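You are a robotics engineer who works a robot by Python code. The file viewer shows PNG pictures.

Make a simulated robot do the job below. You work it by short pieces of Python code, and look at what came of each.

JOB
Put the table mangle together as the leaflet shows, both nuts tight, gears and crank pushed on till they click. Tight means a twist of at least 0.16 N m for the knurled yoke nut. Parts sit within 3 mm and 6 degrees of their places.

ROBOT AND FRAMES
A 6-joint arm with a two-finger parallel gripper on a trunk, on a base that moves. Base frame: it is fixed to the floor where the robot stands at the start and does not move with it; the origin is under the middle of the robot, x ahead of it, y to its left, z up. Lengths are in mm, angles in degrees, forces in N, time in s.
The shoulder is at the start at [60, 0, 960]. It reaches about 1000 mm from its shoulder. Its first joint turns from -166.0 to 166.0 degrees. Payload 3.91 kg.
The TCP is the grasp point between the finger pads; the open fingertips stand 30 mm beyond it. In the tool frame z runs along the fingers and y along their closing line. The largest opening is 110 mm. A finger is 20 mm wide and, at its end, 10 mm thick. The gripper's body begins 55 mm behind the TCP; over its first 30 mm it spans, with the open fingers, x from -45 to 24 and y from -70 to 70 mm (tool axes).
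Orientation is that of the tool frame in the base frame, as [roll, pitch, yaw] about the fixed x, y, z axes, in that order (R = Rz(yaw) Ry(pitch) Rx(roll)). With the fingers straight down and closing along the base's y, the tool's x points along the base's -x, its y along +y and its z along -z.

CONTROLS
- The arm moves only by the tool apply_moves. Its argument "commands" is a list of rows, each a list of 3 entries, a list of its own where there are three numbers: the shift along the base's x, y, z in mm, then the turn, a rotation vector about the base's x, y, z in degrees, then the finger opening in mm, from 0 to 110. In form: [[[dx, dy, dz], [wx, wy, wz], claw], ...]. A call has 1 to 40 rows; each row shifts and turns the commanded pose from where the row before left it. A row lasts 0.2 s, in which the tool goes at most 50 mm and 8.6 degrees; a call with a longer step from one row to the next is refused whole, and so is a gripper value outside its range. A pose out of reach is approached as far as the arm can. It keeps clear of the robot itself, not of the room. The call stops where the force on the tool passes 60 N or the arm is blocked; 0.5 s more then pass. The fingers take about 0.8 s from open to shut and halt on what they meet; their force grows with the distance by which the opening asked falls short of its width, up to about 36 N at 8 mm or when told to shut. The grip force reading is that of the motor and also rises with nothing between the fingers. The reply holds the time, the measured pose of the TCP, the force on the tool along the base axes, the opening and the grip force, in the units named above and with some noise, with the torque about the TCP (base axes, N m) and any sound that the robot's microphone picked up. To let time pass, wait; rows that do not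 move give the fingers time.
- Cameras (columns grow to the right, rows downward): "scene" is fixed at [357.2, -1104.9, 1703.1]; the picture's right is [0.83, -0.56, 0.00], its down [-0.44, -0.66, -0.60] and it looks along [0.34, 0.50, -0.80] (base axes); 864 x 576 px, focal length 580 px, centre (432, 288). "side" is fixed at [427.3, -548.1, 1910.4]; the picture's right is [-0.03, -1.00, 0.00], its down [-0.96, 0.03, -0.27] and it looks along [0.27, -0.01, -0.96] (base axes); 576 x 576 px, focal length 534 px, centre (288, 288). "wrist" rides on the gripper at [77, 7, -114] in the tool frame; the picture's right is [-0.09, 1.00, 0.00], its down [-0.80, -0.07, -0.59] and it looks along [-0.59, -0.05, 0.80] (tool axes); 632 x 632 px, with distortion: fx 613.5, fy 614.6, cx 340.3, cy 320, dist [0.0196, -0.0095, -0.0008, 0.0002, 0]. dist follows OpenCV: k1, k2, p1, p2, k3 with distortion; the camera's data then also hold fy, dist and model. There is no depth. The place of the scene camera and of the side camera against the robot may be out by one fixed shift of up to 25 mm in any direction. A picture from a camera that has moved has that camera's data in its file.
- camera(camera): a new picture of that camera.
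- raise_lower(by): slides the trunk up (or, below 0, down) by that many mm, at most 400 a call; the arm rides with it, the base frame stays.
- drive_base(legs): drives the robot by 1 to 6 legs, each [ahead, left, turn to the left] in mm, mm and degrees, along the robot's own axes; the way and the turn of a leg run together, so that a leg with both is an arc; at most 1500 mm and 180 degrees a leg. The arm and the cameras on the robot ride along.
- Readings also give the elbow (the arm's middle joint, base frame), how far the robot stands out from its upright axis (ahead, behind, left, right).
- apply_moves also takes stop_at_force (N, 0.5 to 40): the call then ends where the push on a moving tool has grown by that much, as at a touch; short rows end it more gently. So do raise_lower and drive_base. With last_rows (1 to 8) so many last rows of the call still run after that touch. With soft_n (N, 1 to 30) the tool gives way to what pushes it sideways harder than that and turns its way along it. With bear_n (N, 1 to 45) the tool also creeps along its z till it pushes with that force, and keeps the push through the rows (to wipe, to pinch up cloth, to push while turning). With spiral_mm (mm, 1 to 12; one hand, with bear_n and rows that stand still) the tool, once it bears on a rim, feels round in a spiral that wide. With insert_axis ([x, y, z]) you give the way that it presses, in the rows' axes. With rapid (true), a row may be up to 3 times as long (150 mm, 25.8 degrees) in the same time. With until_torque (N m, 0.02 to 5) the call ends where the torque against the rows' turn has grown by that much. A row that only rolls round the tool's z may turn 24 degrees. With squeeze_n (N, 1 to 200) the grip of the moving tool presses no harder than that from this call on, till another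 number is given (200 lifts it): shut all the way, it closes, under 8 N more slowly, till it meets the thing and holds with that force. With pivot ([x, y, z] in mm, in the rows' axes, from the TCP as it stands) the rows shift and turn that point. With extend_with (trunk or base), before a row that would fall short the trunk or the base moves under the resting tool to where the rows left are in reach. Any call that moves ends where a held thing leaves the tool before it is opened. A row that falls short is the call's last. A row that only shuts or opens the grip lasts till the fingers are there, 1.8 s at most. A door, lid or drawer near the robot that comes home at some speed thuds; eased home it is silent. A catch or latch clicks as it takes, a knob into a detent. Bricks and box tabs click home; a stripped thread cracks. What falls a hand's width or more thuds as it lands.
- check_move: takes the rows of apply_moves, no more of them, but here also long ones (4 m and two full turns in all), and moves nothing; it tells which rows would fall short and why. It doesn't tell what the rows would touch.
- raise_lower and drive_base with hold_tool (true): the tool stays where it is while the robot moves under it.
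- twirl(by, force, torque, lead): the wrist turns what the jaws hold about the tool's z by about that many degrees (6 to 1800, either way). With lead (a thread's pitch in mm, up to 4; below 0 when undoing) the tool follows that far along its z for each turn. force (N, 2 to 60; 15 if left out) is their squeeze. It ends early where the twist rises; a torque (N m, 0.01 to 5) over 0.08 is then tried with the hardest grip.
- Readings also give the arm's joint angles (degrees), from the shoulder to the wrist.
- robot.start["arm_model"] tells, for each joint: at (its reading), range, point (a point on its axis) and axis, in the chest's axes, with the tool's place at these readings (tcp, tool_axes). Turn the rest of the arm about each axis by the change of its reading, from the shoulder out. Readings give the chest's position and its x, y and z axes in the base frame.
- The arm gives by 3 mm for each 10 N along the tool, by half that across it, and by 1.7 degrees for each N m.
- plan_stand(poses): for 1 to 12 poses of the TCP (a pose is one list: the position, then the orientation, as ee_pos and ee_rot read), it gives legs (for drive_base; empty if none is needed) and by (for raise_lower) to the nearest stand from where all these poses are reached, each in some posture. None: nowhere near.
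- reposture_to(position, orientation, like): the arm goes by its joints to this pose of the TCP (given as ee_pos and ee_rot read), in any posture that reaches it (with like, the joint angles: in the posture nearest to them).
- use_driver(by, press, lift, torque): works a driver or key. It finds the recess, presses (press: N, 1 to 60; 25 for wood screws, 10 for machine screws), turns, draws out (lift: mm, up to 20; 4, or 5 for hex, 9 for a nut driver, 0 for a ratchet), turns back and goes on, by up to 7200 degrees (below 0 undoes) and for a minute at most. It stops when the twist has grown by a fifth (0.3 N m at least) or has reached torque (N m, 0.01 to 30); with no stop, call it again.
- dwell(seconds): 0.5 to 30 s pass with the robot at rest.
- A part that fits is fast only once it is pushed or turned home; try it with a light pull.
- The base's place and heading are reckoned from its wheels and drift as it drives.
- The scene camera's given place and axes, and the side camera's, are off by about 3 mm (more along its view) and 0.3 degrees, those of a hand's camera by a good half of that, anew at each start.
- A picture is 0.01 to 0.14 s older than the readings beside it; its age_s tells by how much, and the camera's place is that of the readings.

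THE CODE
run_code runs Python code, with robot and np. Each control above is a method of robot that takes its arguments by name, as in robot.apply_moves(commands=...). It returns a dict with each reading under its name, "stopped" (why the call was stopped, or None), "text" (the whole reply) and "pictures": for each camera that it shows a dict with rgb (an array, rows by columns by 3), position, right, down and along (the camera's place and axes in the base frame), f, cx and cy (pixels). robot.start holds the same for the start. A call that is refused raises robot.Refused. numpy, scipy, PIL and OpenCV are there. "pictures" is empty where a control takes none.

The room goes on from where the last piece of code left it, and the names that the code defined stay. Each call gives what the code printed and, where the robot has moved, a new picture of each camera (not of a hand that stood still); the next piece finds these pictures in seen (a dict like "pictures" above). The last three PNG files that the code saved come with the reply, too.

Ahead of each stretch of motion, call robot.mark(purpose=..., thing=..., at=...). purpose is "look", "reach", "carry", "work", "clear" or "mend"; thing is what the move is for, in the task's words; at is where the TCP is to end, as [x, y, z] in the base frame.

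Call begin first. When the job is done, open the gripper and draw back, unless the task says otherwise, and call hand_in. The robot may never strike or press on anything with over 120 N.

Request:
begin()

```text
The code runs in /workdir/runs/start0.
t: 0.0
ee_pos: [443.6, -119.7, 1121.0]
ee_rot: [180.0, 0.0, -180.0]
wrist_force: [-0.3, 0.0, 0.1]
moment: [0.0, 0.0, 0.0]
width: 110.1
grasp_force: 0.1
joint angles: [8.1, 11.9, 0.0, 80.4, 0.0, 87.8, -8.1]
elbow: [99.2, -5.4, 1393.5]
trunk travel left (down, up): [-375.0, 165.0]
robot x, y, heading: [0.6, -1.6, -0.0]
stands out: [491.0, 280.0, 280.0, 280.0]
chest position: [0.3, 0.0, 960.6]
chest axes: [[1.0, 0.0, -0.0005], [0.0, 1.0, 0.0002], [0.0005, -0.0002, 1.0]]
at 0 s; pictures: scene, wrist, side
```

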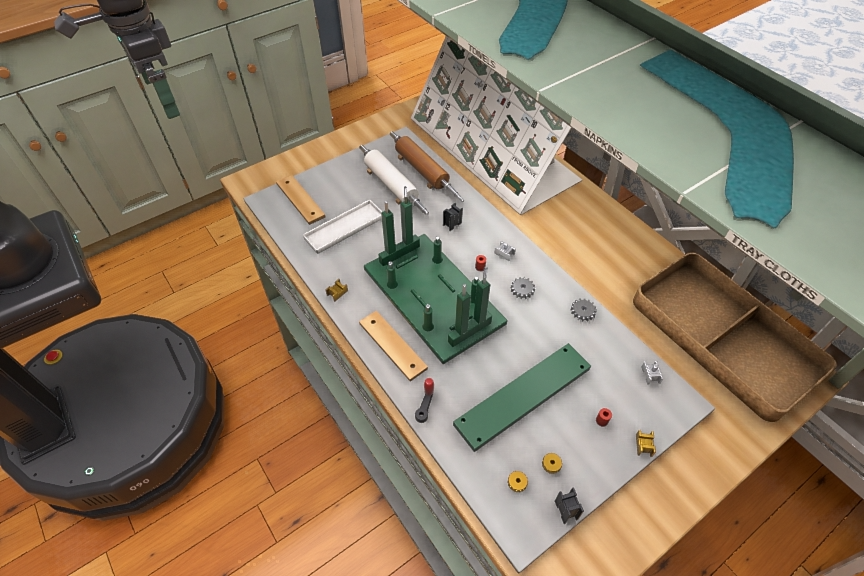

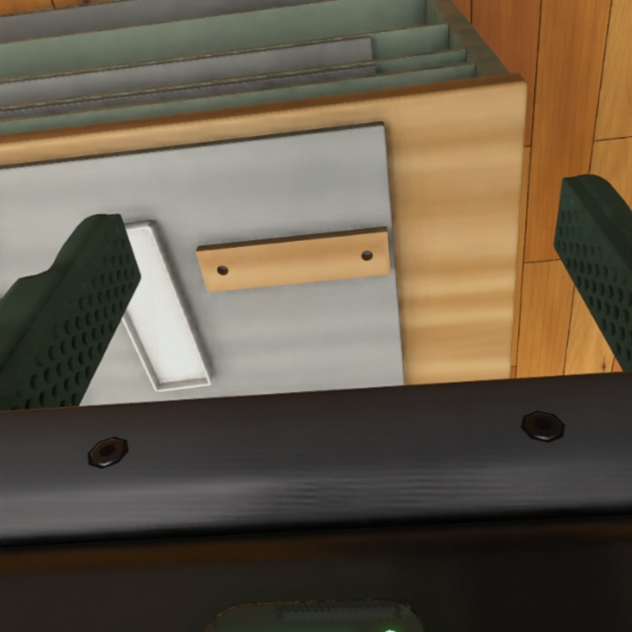

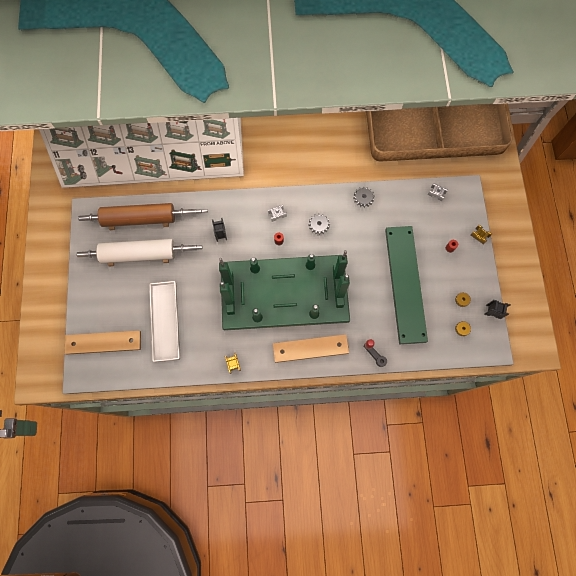

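```python
from PIL import Image
import cv2, os
print(robot.start.keys())
for k,v in robot.start.items():
    if k not in ('pictures',): print(k, v)
P=robot.start['pictures']
for k,v in P.items():
    print(k,{a:b for a,b in v.items() if a!='rgb'})
def crop(img,x0,y0,x1,y1,s,name):
    im=Image.fromarray(img[y0:y1,x0:x1]).resize((int((x1-x0)*s),int((y1-y0)*s)),Image.LANCZOS); im.save(name)
crop(P['scene']['rgb'],400,20,600,220,5,'a.png')
crop(P['side']['rgb'],30,100,260,200,5,'b.png')
crop(P['side']['rgb'],40,160,540,400,2.6,'c.png')
print(os.listdir('.'))
```

```text
dict_keys(['stopped', 'text', 't', 'ee_pos', 'ee_rot', 'wrist_force', 'moment', 'width', 'grasp_force', 'joint angles', 'elbow', 'trunk travel left (down, up)', 'robot x, y, heading', 'stands out', 'chest position', 'chest axes', 'pictures', 'arm_model'])
stopped None
text t: 0.0
ee_pos: [443.6, -119.7, 1121.0]
ee_rot: [180.0, 0.0, -180.0]
wrist_force: [-0.3, 0.0, 0.1]
moment: [0.0, 0.0, 0.0]
width: 110.1
grasp_force: 0.1
joint angles: [8.1, 11.9, 0.0, 80.4, 0.0, 87.8, -8.1]
elbow: [99.2, -5.4, 1393.5]
trunk travel left (down, up): [-375.0, 165.0]
robot x, y, heading: [0.6, -1.6, -0.0]
stands out: [491.0, 280.0, 280.0, 280.0]
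chest position: [0.3, 0.0, 960.6]
chest axes: [[1.0, 0.0, -0.0005], [0.0, 1.0, 0.0002], [0.0005, -0.0002, 1.0]]
t 0.0
ee_pos [443.6, -119.7, 1121.0]
ee_rot [180.0, 0.0, -180.0]
wrist_force [-0.3, 0.0, 0.1]
moment [0.0, 0.0, 0.0]
width 110.1
grasp_force 0.1
joint angles [8.1, 11.9, 0.0, 80.4, 0.0, 87.8, -8.1]
elbow [99.2, -5.4, 1393.5]
trunk travel left (down, up) [-375.0, 165.0]
robot x, y, heading [0.6, -1.6, -0.0]
stands out [491.0, 280.0, 280.0, 280.0]
chest position [0.3, 0.0, 960.6]
chest axes [[1.0, 0.0, -0.0005], [0.0, 1.0, 0.0002], [0.0005, -0.0002, 1.0]]
arm_model {'at': [8.09, 11.85, 0.0, 80.37, -0.01, 87.77, -8.1], 'range': [[-164.0, 164.0], [-84.0, 118.0], [0.0, 0.0], [2.0, 152.0], [-164.0, 164.0], [-115.0, 115.0], [-172.0, 172.0]], 'point': [[59.6, 0.2, -179.9], [59.5, 0.2, 0.1], [85.7, -3.5, 126.4], [98.3, -5.2, 431.3], [210.4, -21.2, 376.9], [443.4, -120.0, 367.5], [443.5, -120.1, 297.5]], 'axis': [[0.0005, -0.0002, -1.0], [0.1408, 0.99, -0.0002], [0.0, 0.0, 0.0], [0.1408, 0.99, -0.0002], [0.9893, -0.1407, -0.0383], [0.1408, 0.99, -0.0003], [0.0005, -0.0003, -1.0]], 'slides': [False, False, False, False, False, False, False], 'tcp': [443.5, -120.1, 162.5], 'tool_axes': [[-1.0, -0.0001, -0.0005], [-0.0001, 1.0, -0.0003], [0.0005, -0.0003, -1.0]]}
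scene {'position': array([  357.2, -1104.9,  1703.1]), 'right': array([ 0.8311, -0.5562,  0.    ]), 'down': array([-0.443 , -0.6619, -0.6047]), 'along': array([ 0.3363,  0.5026, -0.7964]), 'f': 580.0, 'cx': 432.0, 'cy': 288.0, 'age_s': 0.083}
wrist {'position': array([ 368.1, -113.2, 1237.4]), 'right': array([ 8.720e-02,  9.962e-01, -2.000e-04]), 'down': array([ 0.8015, -0.0701,  0.5938]), 'along': array([ 0.5916, -0.052 , -0.8046]), 'f': 613.5, 'cx': 340.3, 'cy': 320.0, 'fy': 614.6, 'dist': array([ 0.0196, -0.0095, -0.0008,  0.0002,  0.    ]), 'model': 'radial', 'age_s': 0.023}
side {'position': array([ 427.3, -548.1, 1910.4]), 'right': array([-0.0348, -0.9994,  0.    ]), 'down': array([-0.9627,  0.0335, -0.2684]), 'along': array([ 0.2682, -0.0093, -0.9633]), 'f': 534.5, 'cx': 288.0, 'cy': 288.0, 'age_s': 0.109}
['now.json', '.link', '.new', 'a.png', '.mark', 'c.png', '.shown', 'printed.txt', 'pics', 'b.png']
at 0 s; pictures: a.png, b.png, c.png
```

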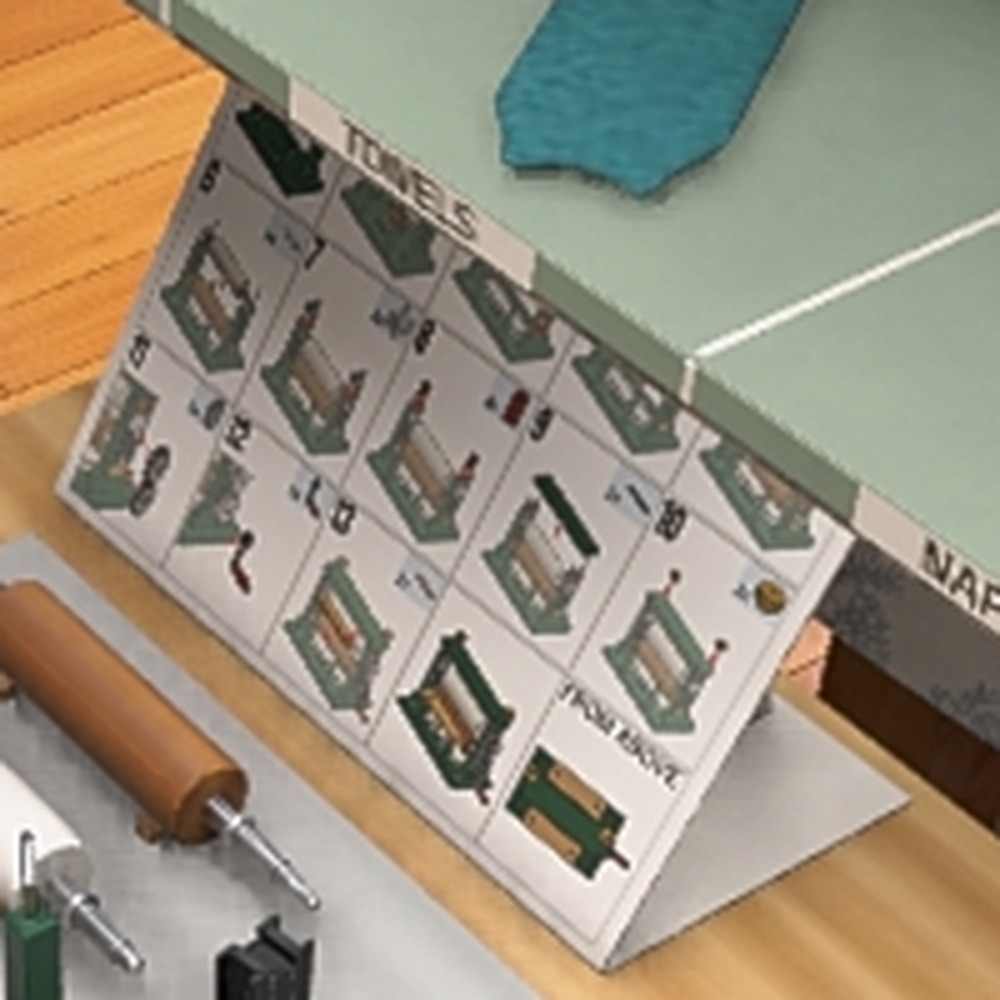

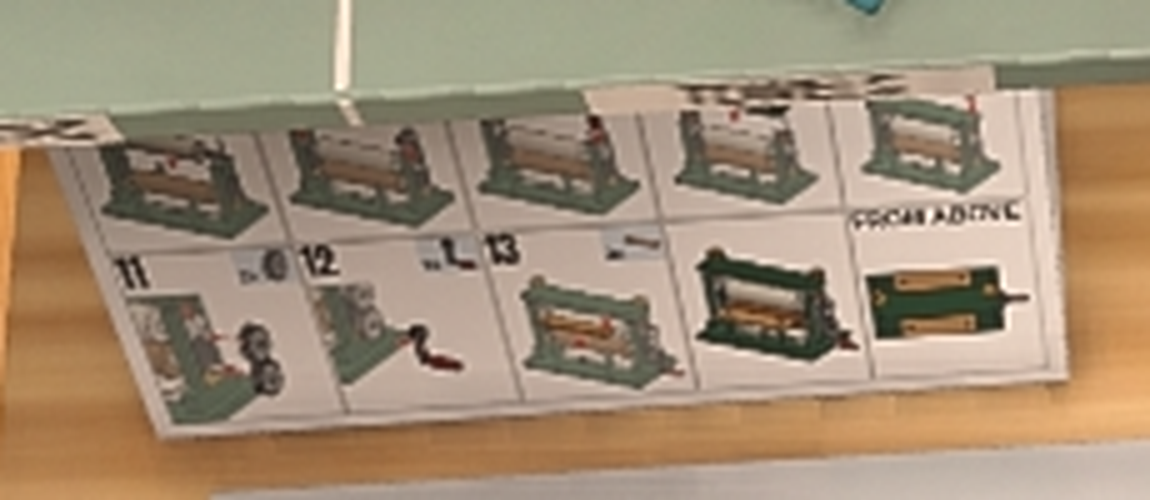

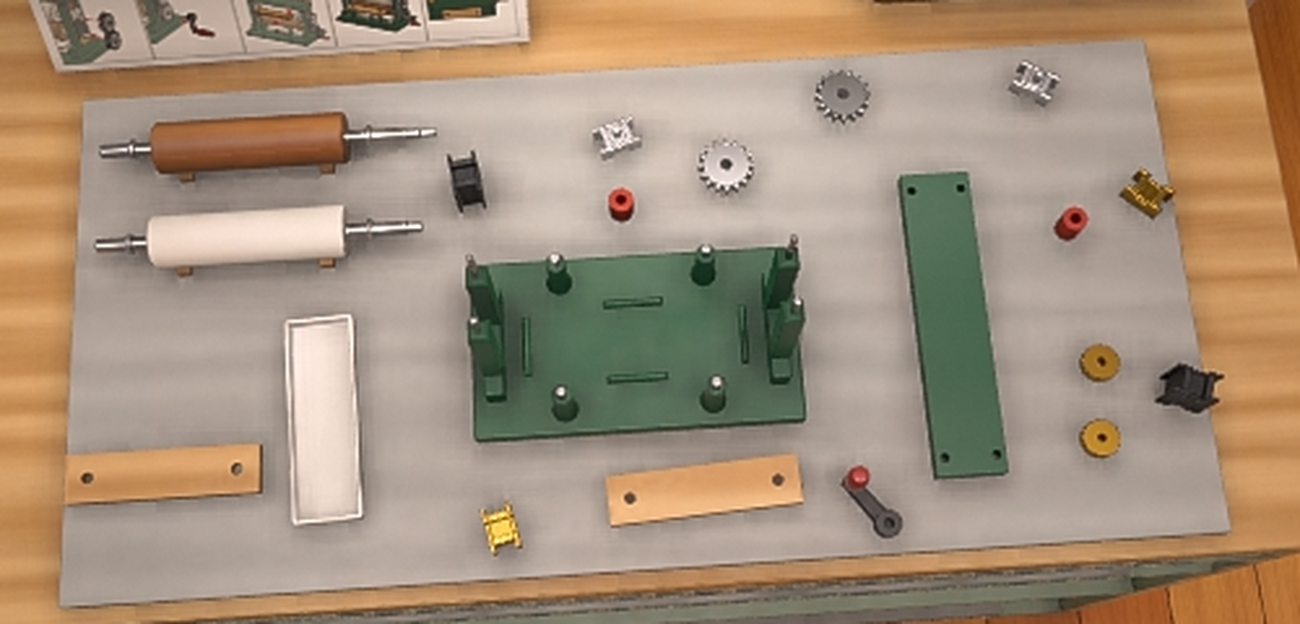

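```python
import time
from scipy.spatial.transform import Rotation as Rot
def ray(c,u,v):
    if 'dist' in c:
        K=np.array([[c['f'],0,c['cx']],[0,c['fy'],c['cy']],[0,0,1]])
        p=cv2.undistortPoints(np.array([[[u,v]]],float),K,np.array(c['dist'],float))[0,0]
        x,y=p
    else:
        x=(u-c['cx'])/c['f']; y=(v-c['cy'])/c['f']
    d=np.array(c['right'])*x+np.array(c['down'])*y+np.array(c['along'])
    return np.array(c['position'],float), d/np.linalg.norm(d)
def proj(c,P):
    P=np.atleast_2d(np.array(P,float))-np.array(c['position'])
    Rm=np.array([c['right'],c['down'],c['along']])
    q=P@np.linalg.inv(Rm)
    x=q[:,0]/q[:,2]; y=q[:,1]/q[:,2]
    if 'dist' in c:
        k1,k2,p1,p2,k3=c['dist']; r2=x*x+y*y; g=1+k1*r2+k2*r2*r2+k3*r2**3
        x,y=x*g+2*p1*x*y+p2*(r2+2*x*x), y*g+p1*(r2+2*y*y)+2*p2*x*y
        return np.stack([x*c['f']+c['cx'],y*c['fy']+c['cy']],1).squeeze()
    return np.stack([x*c['f']+c['cx'],y*c['f']+c['cy']],1).squeeze()
def tri(*obs):
    A=np.zeros((3,3));b=np.zeros(3);rs=[]
    for c,u,v in obs:
        o,d=ray(c,u,v);M=np.eye(3)-np.outer(d,d);A+=M;b+=M@o;rs.append((M,o))
    p=np.linalg.solve(A,b)
    return p.round(1),[round(float(np.linalg.norm(M@(p-o))),1) for M,o in rs]
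def onz(c,u,v,z):
    o,d=ray(c,u,v);return (o+d*(z-o[2])/d[2]).round(1)
SC=P['scene'];SD=P['side'];W0=P['wrist']
for n,a,b in [('mat NL',(245,197),(63,393)),('mat NR',(519,572),(513,364)),('mat FR',(714,409),(480,176)),('nut1',(517.5,480),(463,328)),('nut2',(552,461),(463,299)),('gear1',(523,287),(319,224)),('gear2',(583,309),(364,197)),('leaf BL',(411,119),(62,187)),('leaf BR',(521,214),(243,176)),('tableNL',(222,179),(14,404)),('towels end',(507,74),(229,116))]:
    print(n,tri((SC,*a),(SD,*b)))
print(tri((SC,245,197),(SD,63,393),(W0,384,123)))
crop(SC['rgb'],260,110,540,390,4,'a.png')
crop(SC['rgb'],400,260,700,560,4,'b.png')
```

```text
mat NL (array([532.5, -90.8, 798. ]), [2.6, 2.6])
mat NR (array([  559.7, -1025. ,   788.5]), [1.8, 1.8])
mat FR (array([  993.1, -1011.5,   793.6]), [2.5, 2.5])
nut1 (array([ 636.3, -923.4,  806.9]), [1.6, 1.6])
nut2 (array([ 698.9, -930.6,  809.4]), [2.3, 2.3])
gear1 (array([ 883.4, -633.6,  803.2]), [2.4, 2.4])
gear2 (array([ 944.2, -738.1,  804.6]), [2.0, 2.0])
leaf BL (array([1000.5,  -46.7,  785.9]), [0.4, 0.4])
leaf BR (array([1017.3, -464.8,  785.3]), [3.3, 3.3])
tableNL (array([515.3,  16.8, 778.9]), [2.6, 2.6])
towels end (array([ 924.4, -471.9, 1164.9]), [2.1, 2.1])
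(array([528.5, -92.3, 796.7]), [6.8, 2.7, 8.8])
at 0 s; pictures: a.png, b.png
```

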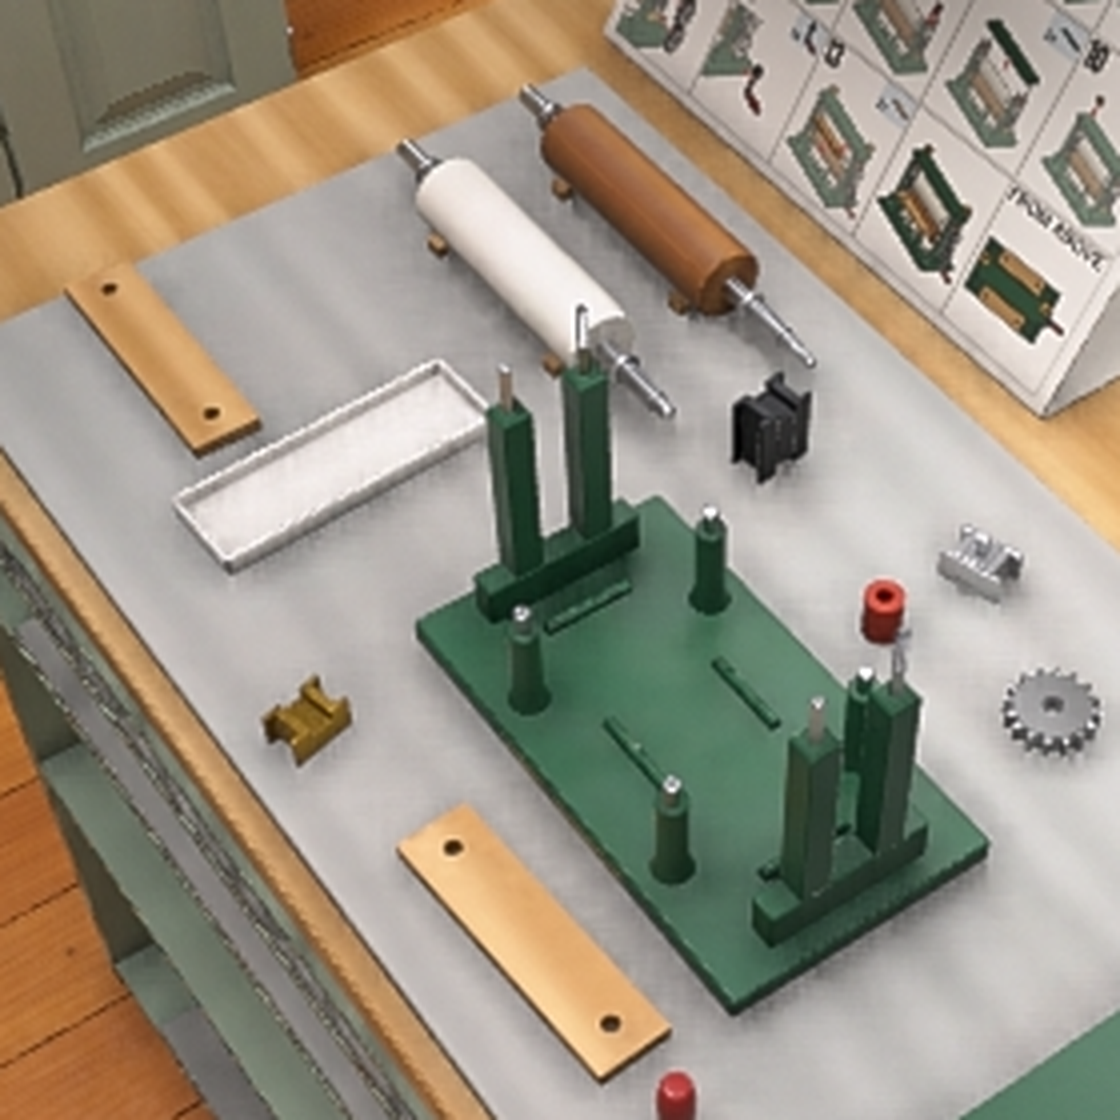

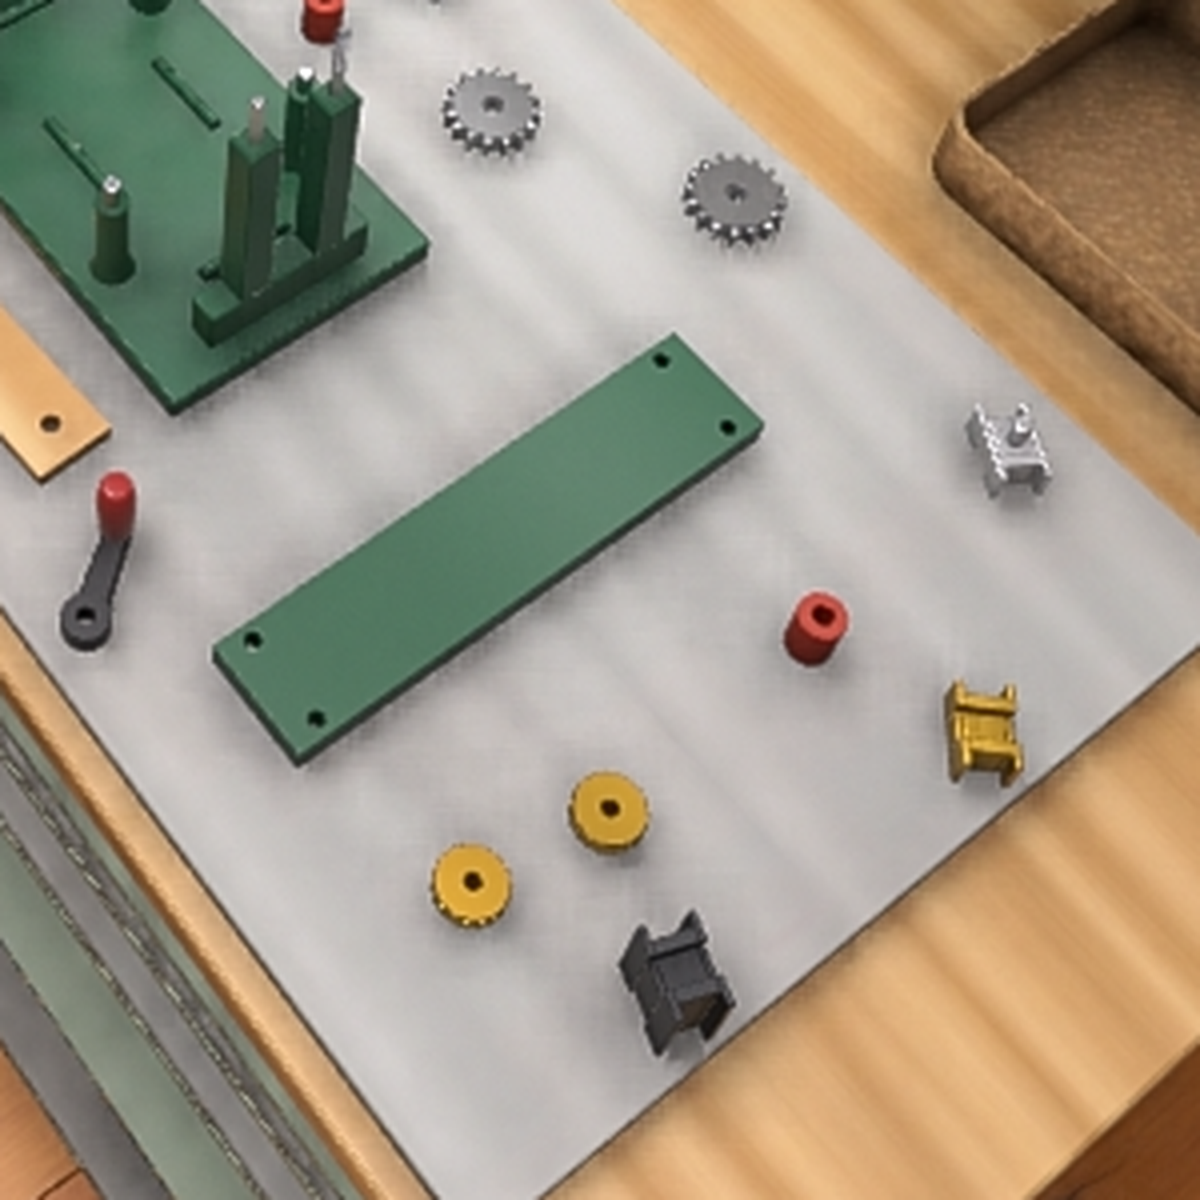

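```python
crop(SC['rgb'],200,160,480,576,2.6,'a.png')
crop(SD['rgb'],0,340,576,576,2,'b.png')
crop(W0['rgb'],100,0,560,420,2.5,'c.png')
print(onz(SC,291,352,0),onz(SC,437,574,0),onz(SD,103,417,0),onz(SD,300,411,0),onz(SD,440,399,0))
for z in (780,790,800): print(z,onz(W0,384,123,z),onz(W0,222.5,270.5,z),onz(W0,367,256,z),onz(W0,526,81,z))
print(tri((SC,287.3,182),(SD,73.5,344)),tri((SC,313,213),(SD,131,340.3)))
```

```text
[525.7   9.5   0. ] [ 551.7 -838.2    0. ] [516.3  92.4   0. ] [ 512.8 -592.9    0. ] [  536.7 -1085.3     0. ]
780 [525.2 -94.3 780. ] [ 642.  -240.6  780. ] [ 638.4 -113.9  780. ] [504.2   8.5 780. ]
790 [521.8 -94.7 790. ] [ 636.  -237.9  790. ] [ 632.5 -113.9  790. ] [501.3   5.8 790. ]
800 [518.4 -95.1 800. ] [ 630.  -235.1  800. ] [ 626.6 -113.9  800. ] [498.3   3.1 800. ]
(array([ 630.4, -108. ,  806.2]), [1.2, 1.2]) (array([ 634.4, -227.3,  805.7]), [1.5, 1.5])
at 0 s; pictures: a.png, b.png, c.png
```

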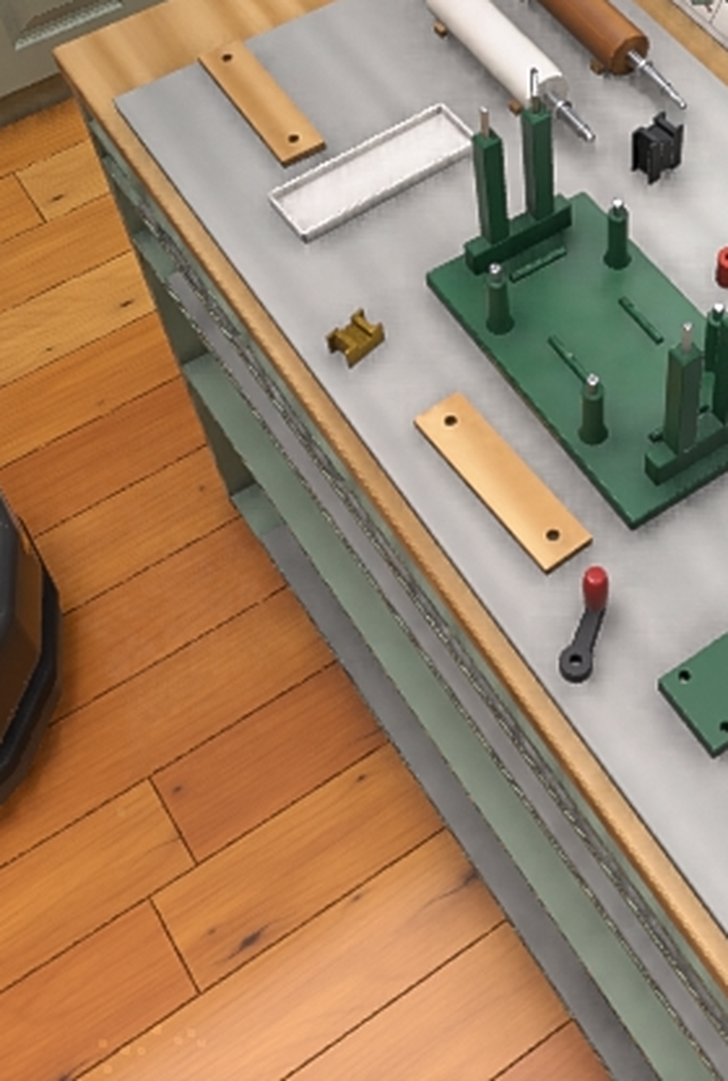

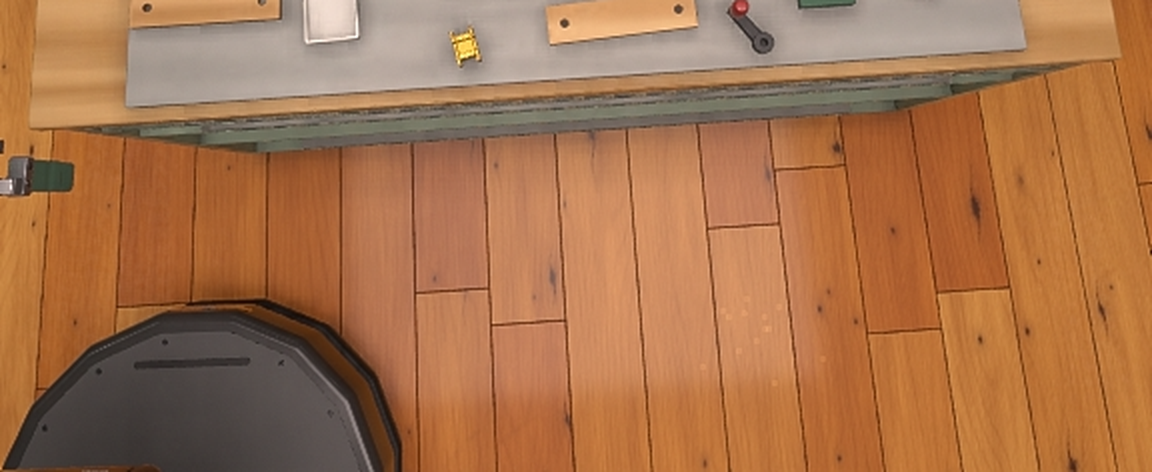

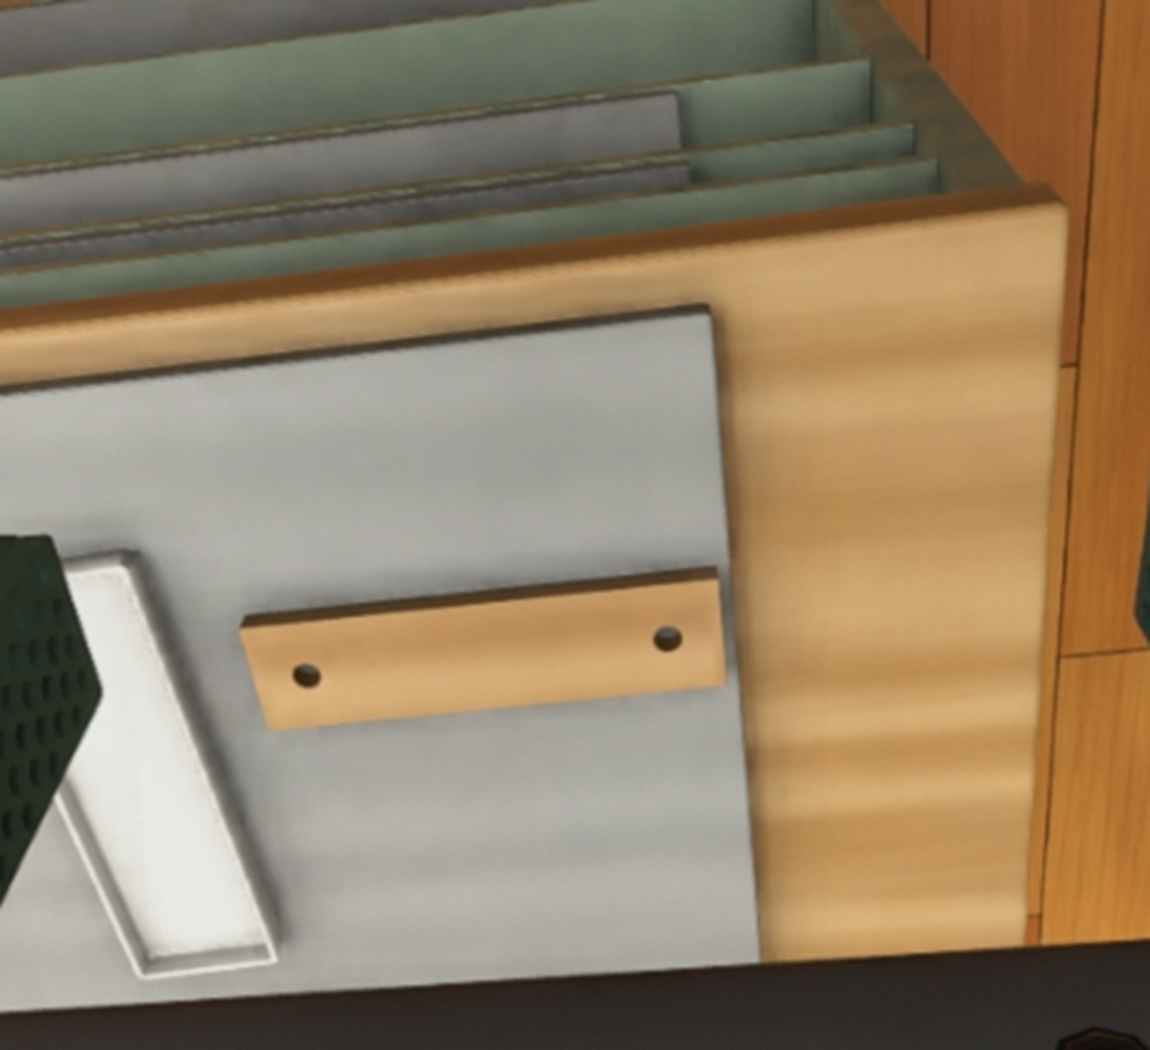

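```python
LOG=[]
def show(r,full=False):
    global last
    last=r
    keys=['t','ee_pos','ee_rot','wrist_force','moment','width','grasp_force']
    print(' | '.join(f"{k}:{r.get(k)}" for k in keys), '| stopped:',r['stopped'])
    skip=('t:','ee_pos','ee_rot','wrist_force','moment','width','grasp_force','elbow','trunk travel','robot x','stands out','chest','joint angles')
    for l in r['text'].split('\n'):
        if full or not l.startswith(skip): print('   ',l)
    LOG.append({k:v for k,v in r.items() if k!='pictures'})
    return r
robot.mark(purpose='reach',thing='stand in front of the mangle frame',at=[644,-690,1121])
r=show(robot.drive_base(legs=[[200,-570,0]]),True)
print(r['pictures'].keys())
```

```text
t:3.4 | ee_pos:[645.6, -672.4, 1122.9] | ee_rot:[180.0, 0.0, -179.4] | wrist_force:[-0.4, 0.4, 0.6] | moment:[-0.02, 0.0, 0.0] | width:110.1 | grasp_force:0.1 | stopped: None
    t: 3.4
    ee_pos: [645.6, -672.4, 1122.9]
    ee_rot: [180.0, 0.0, -179.4]
    wrist_force: [-0.4, 0.4, 0.6]
    moment: [-0.02, 0.0, 0.0]
    width: 110.1
    grasp_force: 0.1
    joint angles: [8.1, 11.8, 0.0, 80.3, 0.0, 87.9, -8.1]
    elbow: [299.6, -561.5, 1389.2]
    trunk travel left (down, up): [-375.0, 165.0]
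    robot x, y, heading: [200.0, -556.1, 0.5]
    stands out: [491.0, 280.0, 280.0, 280.0]
    chest position: [199.3, -556.0, 960.6]
    chest axes: [[1.0, 0.0095, -0.0003], [-0.0095, 1.0, -0.0001], [0.0003, 0.0001, 1.0]]
dict_keys([])
at 3 s; pictures: scene, wrist, side
```

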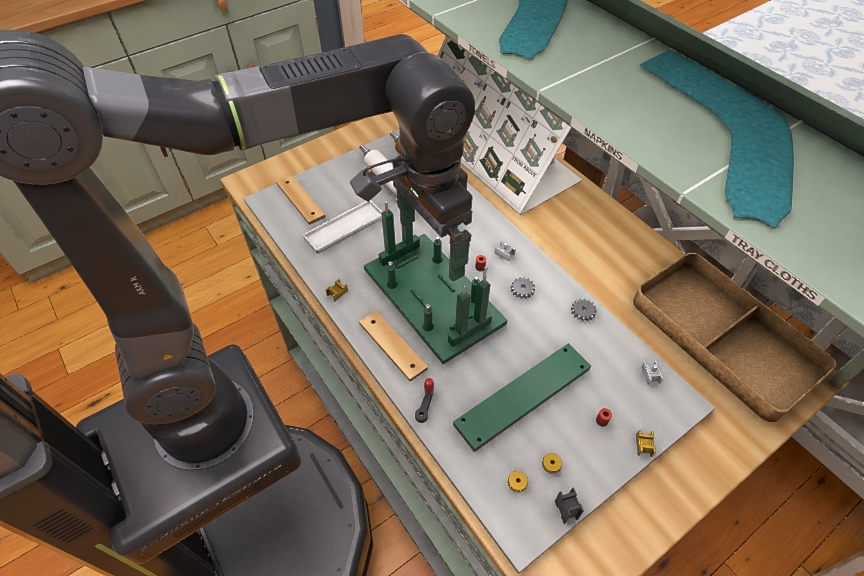

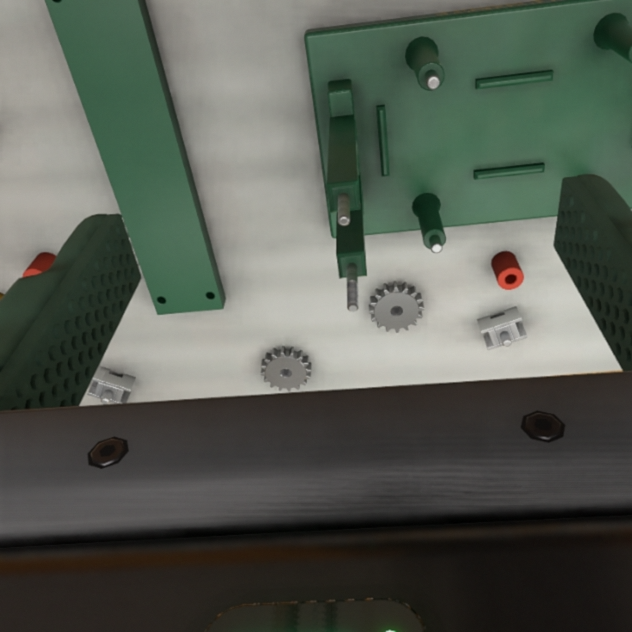

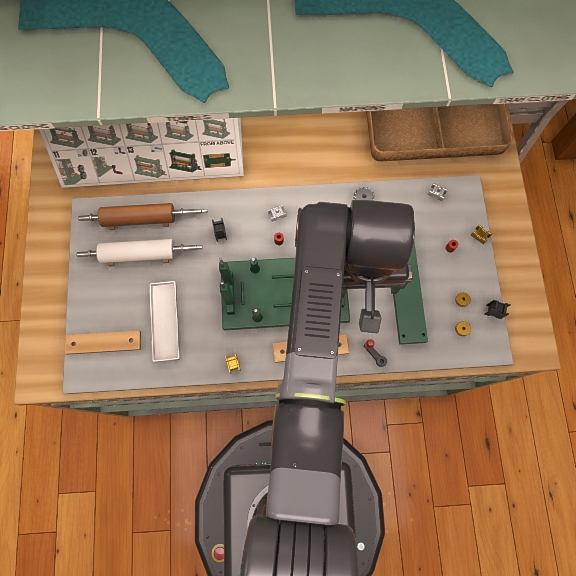

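```python
VIEWS={}
def keep(name,c): VIEWS[name]=c; return c
def snap(name,cam='wrist',n=4):
    cs=[robot.camera(camera=cam)['pictures'][cam] for _ in range(n)]
    c=dict(cs[0]); c['rgb']=np.mean([x['rgb'].astype(float) for x in cs],0).round().astype(np.uint8)
    for k in ('position','right','down','along'): c[k]=np.mean([x[k] for x in cs],0)
    VIEWS[name]=c; return c
W1=snap('w1')
def Rof(e): return Rot.from_euler('xyz',e,degrees=True)
def RV(v): return Rot.from_rotvec(np.array(v,float),degrees=True)
RD=Rot.from_matrix(np.diag([-1.,1,-1]))
def down(yaw=0,pitch=0,roll=0):
    # yaw about base z; pitch: fingers lean to tool -x (away from camera) about closing line
    return RV([0,0,yaw])*RV([0,-pitch,0])*RV([roll,0,0])*RD
S={'p':np.array(last['ee_pos'],float),'R':Rof(last['ee_rot']),'w':110.}
def sync(r=None):
    r=r or last
    S['p']=np.array(r['ee_pos'],float); S['R']=Rof(r['ee_rot'])
def plan(wps,v=40,va=7.5,ramp=2,blend=0,p0=None,R0=None,w0=None):
    """wps: list of (pos,Rot or None,width or None[,speed]); returns rows on a smooth path"""
    p=S['p'] if p0 is None else np.array(p0,float); R=S['R'] if R0 is None else R0; w=S['w'] if w0 is None else w0
    Ps=[p];Rs=[R];Ws=[w];T=[0]
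    for wp in wps:
        q=Ps[-1] if wp[0] is None else np.array(wp[0],float); Q=Rs[-1] if wp[1] is None else wp[1]; x=Ws[-1] if wp[2] is None else wp[2]
        vv=wp[3] if len(wp)>3 else v
        d=max(np.linalg.norm(q-Ps[-1])/vv,np.degrees((Q*Rs[-1].inv()).magnitude())/va,1e-3)
        Ps.append(q);Rs.append(Q);Ws.append(x);T.append(T[-1]+d)
    n=max(1,int(np.ceil(T[-1]-1e-6)))
    ts=np.linspace(0,T[-1],n+1)
    def at(t):
        i=min(np.searchsorted(T,t,side='right')-1,len(T)-2); a=(t-T[i])/(T[i+1]-T[i])
        return Ps[i]+(Ps[i+1]-Ps[i])*a, Rot.from_rotvec((Rs[i+1]*Rs[i].inv()).as_rotvec()*a)*Rs[i], Ws[i]+(Ws[i+1]-Ws[i])*a
    if ramp>1 and n>1:
        ts=np.convolve(np.r_[[0]*(ramp-1),ts,[T[-1]]*(ramp-1)],np.ones(ramp)/ramp,'valid')
    pts=[at(t) for t in ts]
    rows=[]
    for a,b in zip(pts[:-1],pts[1:]):
        rows.append([(b[0]-a[0]).round(3).tolist(),(b[1]*a[1].inv()).as_rotvec(degrees=True).round(4).tolist(),round(float(np.clip(b[2],0,110)),2)])
    return rows,(Ps[-1],Rs[-1],Ws[-1])
def err():
    e=np.array(last['ee_pos'])-S['p']; a=(Rof(last['ee_rot'])*S['R'].inv()).as_rotvec(degrees=True)
    print('    meas-cmd',e.round(1),a.round(2),'joints',last.get('joint angles'))
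def go(wps,v=40,va=7.5,ramp=2,hold=0,**kw):
    rows,end=plan(wps,v,va,ramp)
    rows+= [[[0,0,0],[0,0,0],rows[-1][2]]]*hold
    assert len(rows)<=40,len(rows)
    r=show(robot.apply_moves(commands=rows,**kw))
    S['w']=end[2]
    if r['stopped']: sync(r)
    else: S['p'],S['R']=end[0],end[1]; err()
    return r
def chk(wps,**k):
    rows,end=plan(wps,**k); 
    if len(rows)>40: print('rows',len(rows)); rows,end=plan(wps,**{**k,'v':100,'va':20,'ramp':1})
    print(len(rows),robot.check_move(commands=rows)['text'])
CAM=np.array([77,7,-114.])
Rl=down(yaw=3,pitch=46); pl=np.array([600,-275,1080])-Rl.apply(CAM); print(pl)
chk([(pl,Rl,110)])
```

```text
[ 735.67409442 -274.89922843 1056.19811039]
12 every row is in reach
at 3 s; pictures: scene, wrist, side
```

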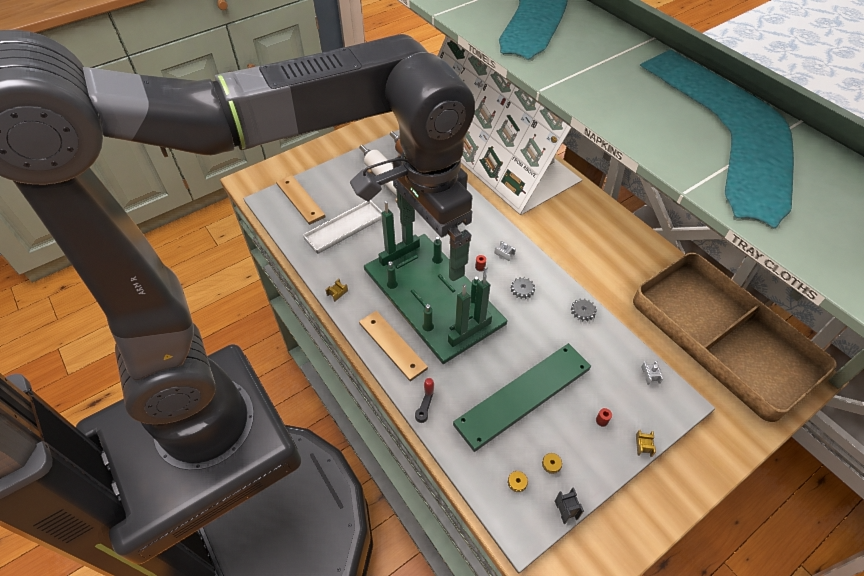

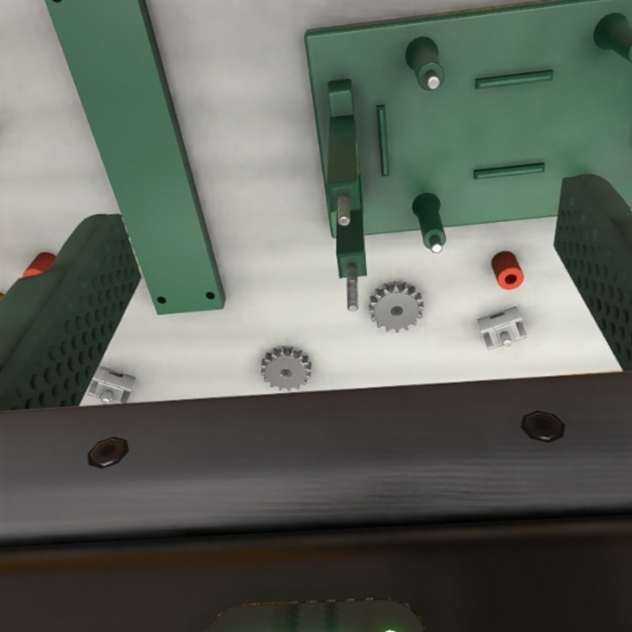

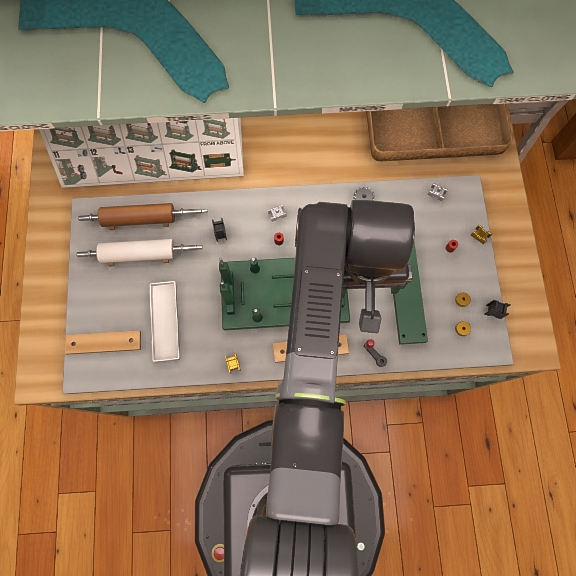

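```python
robot.mark(purpose='look',thing='leaflet',at=pl.round().tolist())
go([([690,-470,1090],down(yaw=1.5,pitch=12),110)])
W2=snap('w2')
go([(pl,Rl,110)])
W3=snap('w3',n=6)
Image.fromarray(W2['rgb']).resize((1264,1264),Image.LANCZOS).save('a.png')
Image.fromarray(W3['rgb'][:420][::-1,::-1]).resize((1896,1260),Image.LANCZOS).save('b.png')
```

```text
t:5.7 | ee_pos:[690.4, -469.3, 1088.8] | ee_rot:[179.9, 12.1, -178.6] | wrist_force:[0.4, -0.7, -0.3] | moment:[-0.03, -0.01, -0.01] | width:110.1 | grasp_force:0.0 | stopped: None
    joints allow a turn about the tool's z of: [150.0, -190.0]
    meas-cmd [ 0.4  0.7 -1.2] [ 0.1  -0.1  -0.08] joints [-21.2, 12.3, 0.0, 86.9, -4.3, 69.6, 21.5]
t:8.3 | ee_pos:[737.4, -275.5, 1054.5] | ee_rot:[-180.0, 45.8, -176.8] | wrist_force:[-0.5, -0.3, -0.1] | moment:[0.03, -0.01, -0.03] | width:110.1 | grasp_force:0.0 | stopped: None
    joints allow a turn about the tool's z of: [90.0, -250.0]
    meas-cmd [ 1.7 -0.6 -1.7] [-0.01  0.2   0.2 ] joints [-43.9, 21.7, 0.0, 98.7, -55.2, 35.1, 81.0]
at 8 s; pictures: scene, wrist, side, a.png, b.png
```

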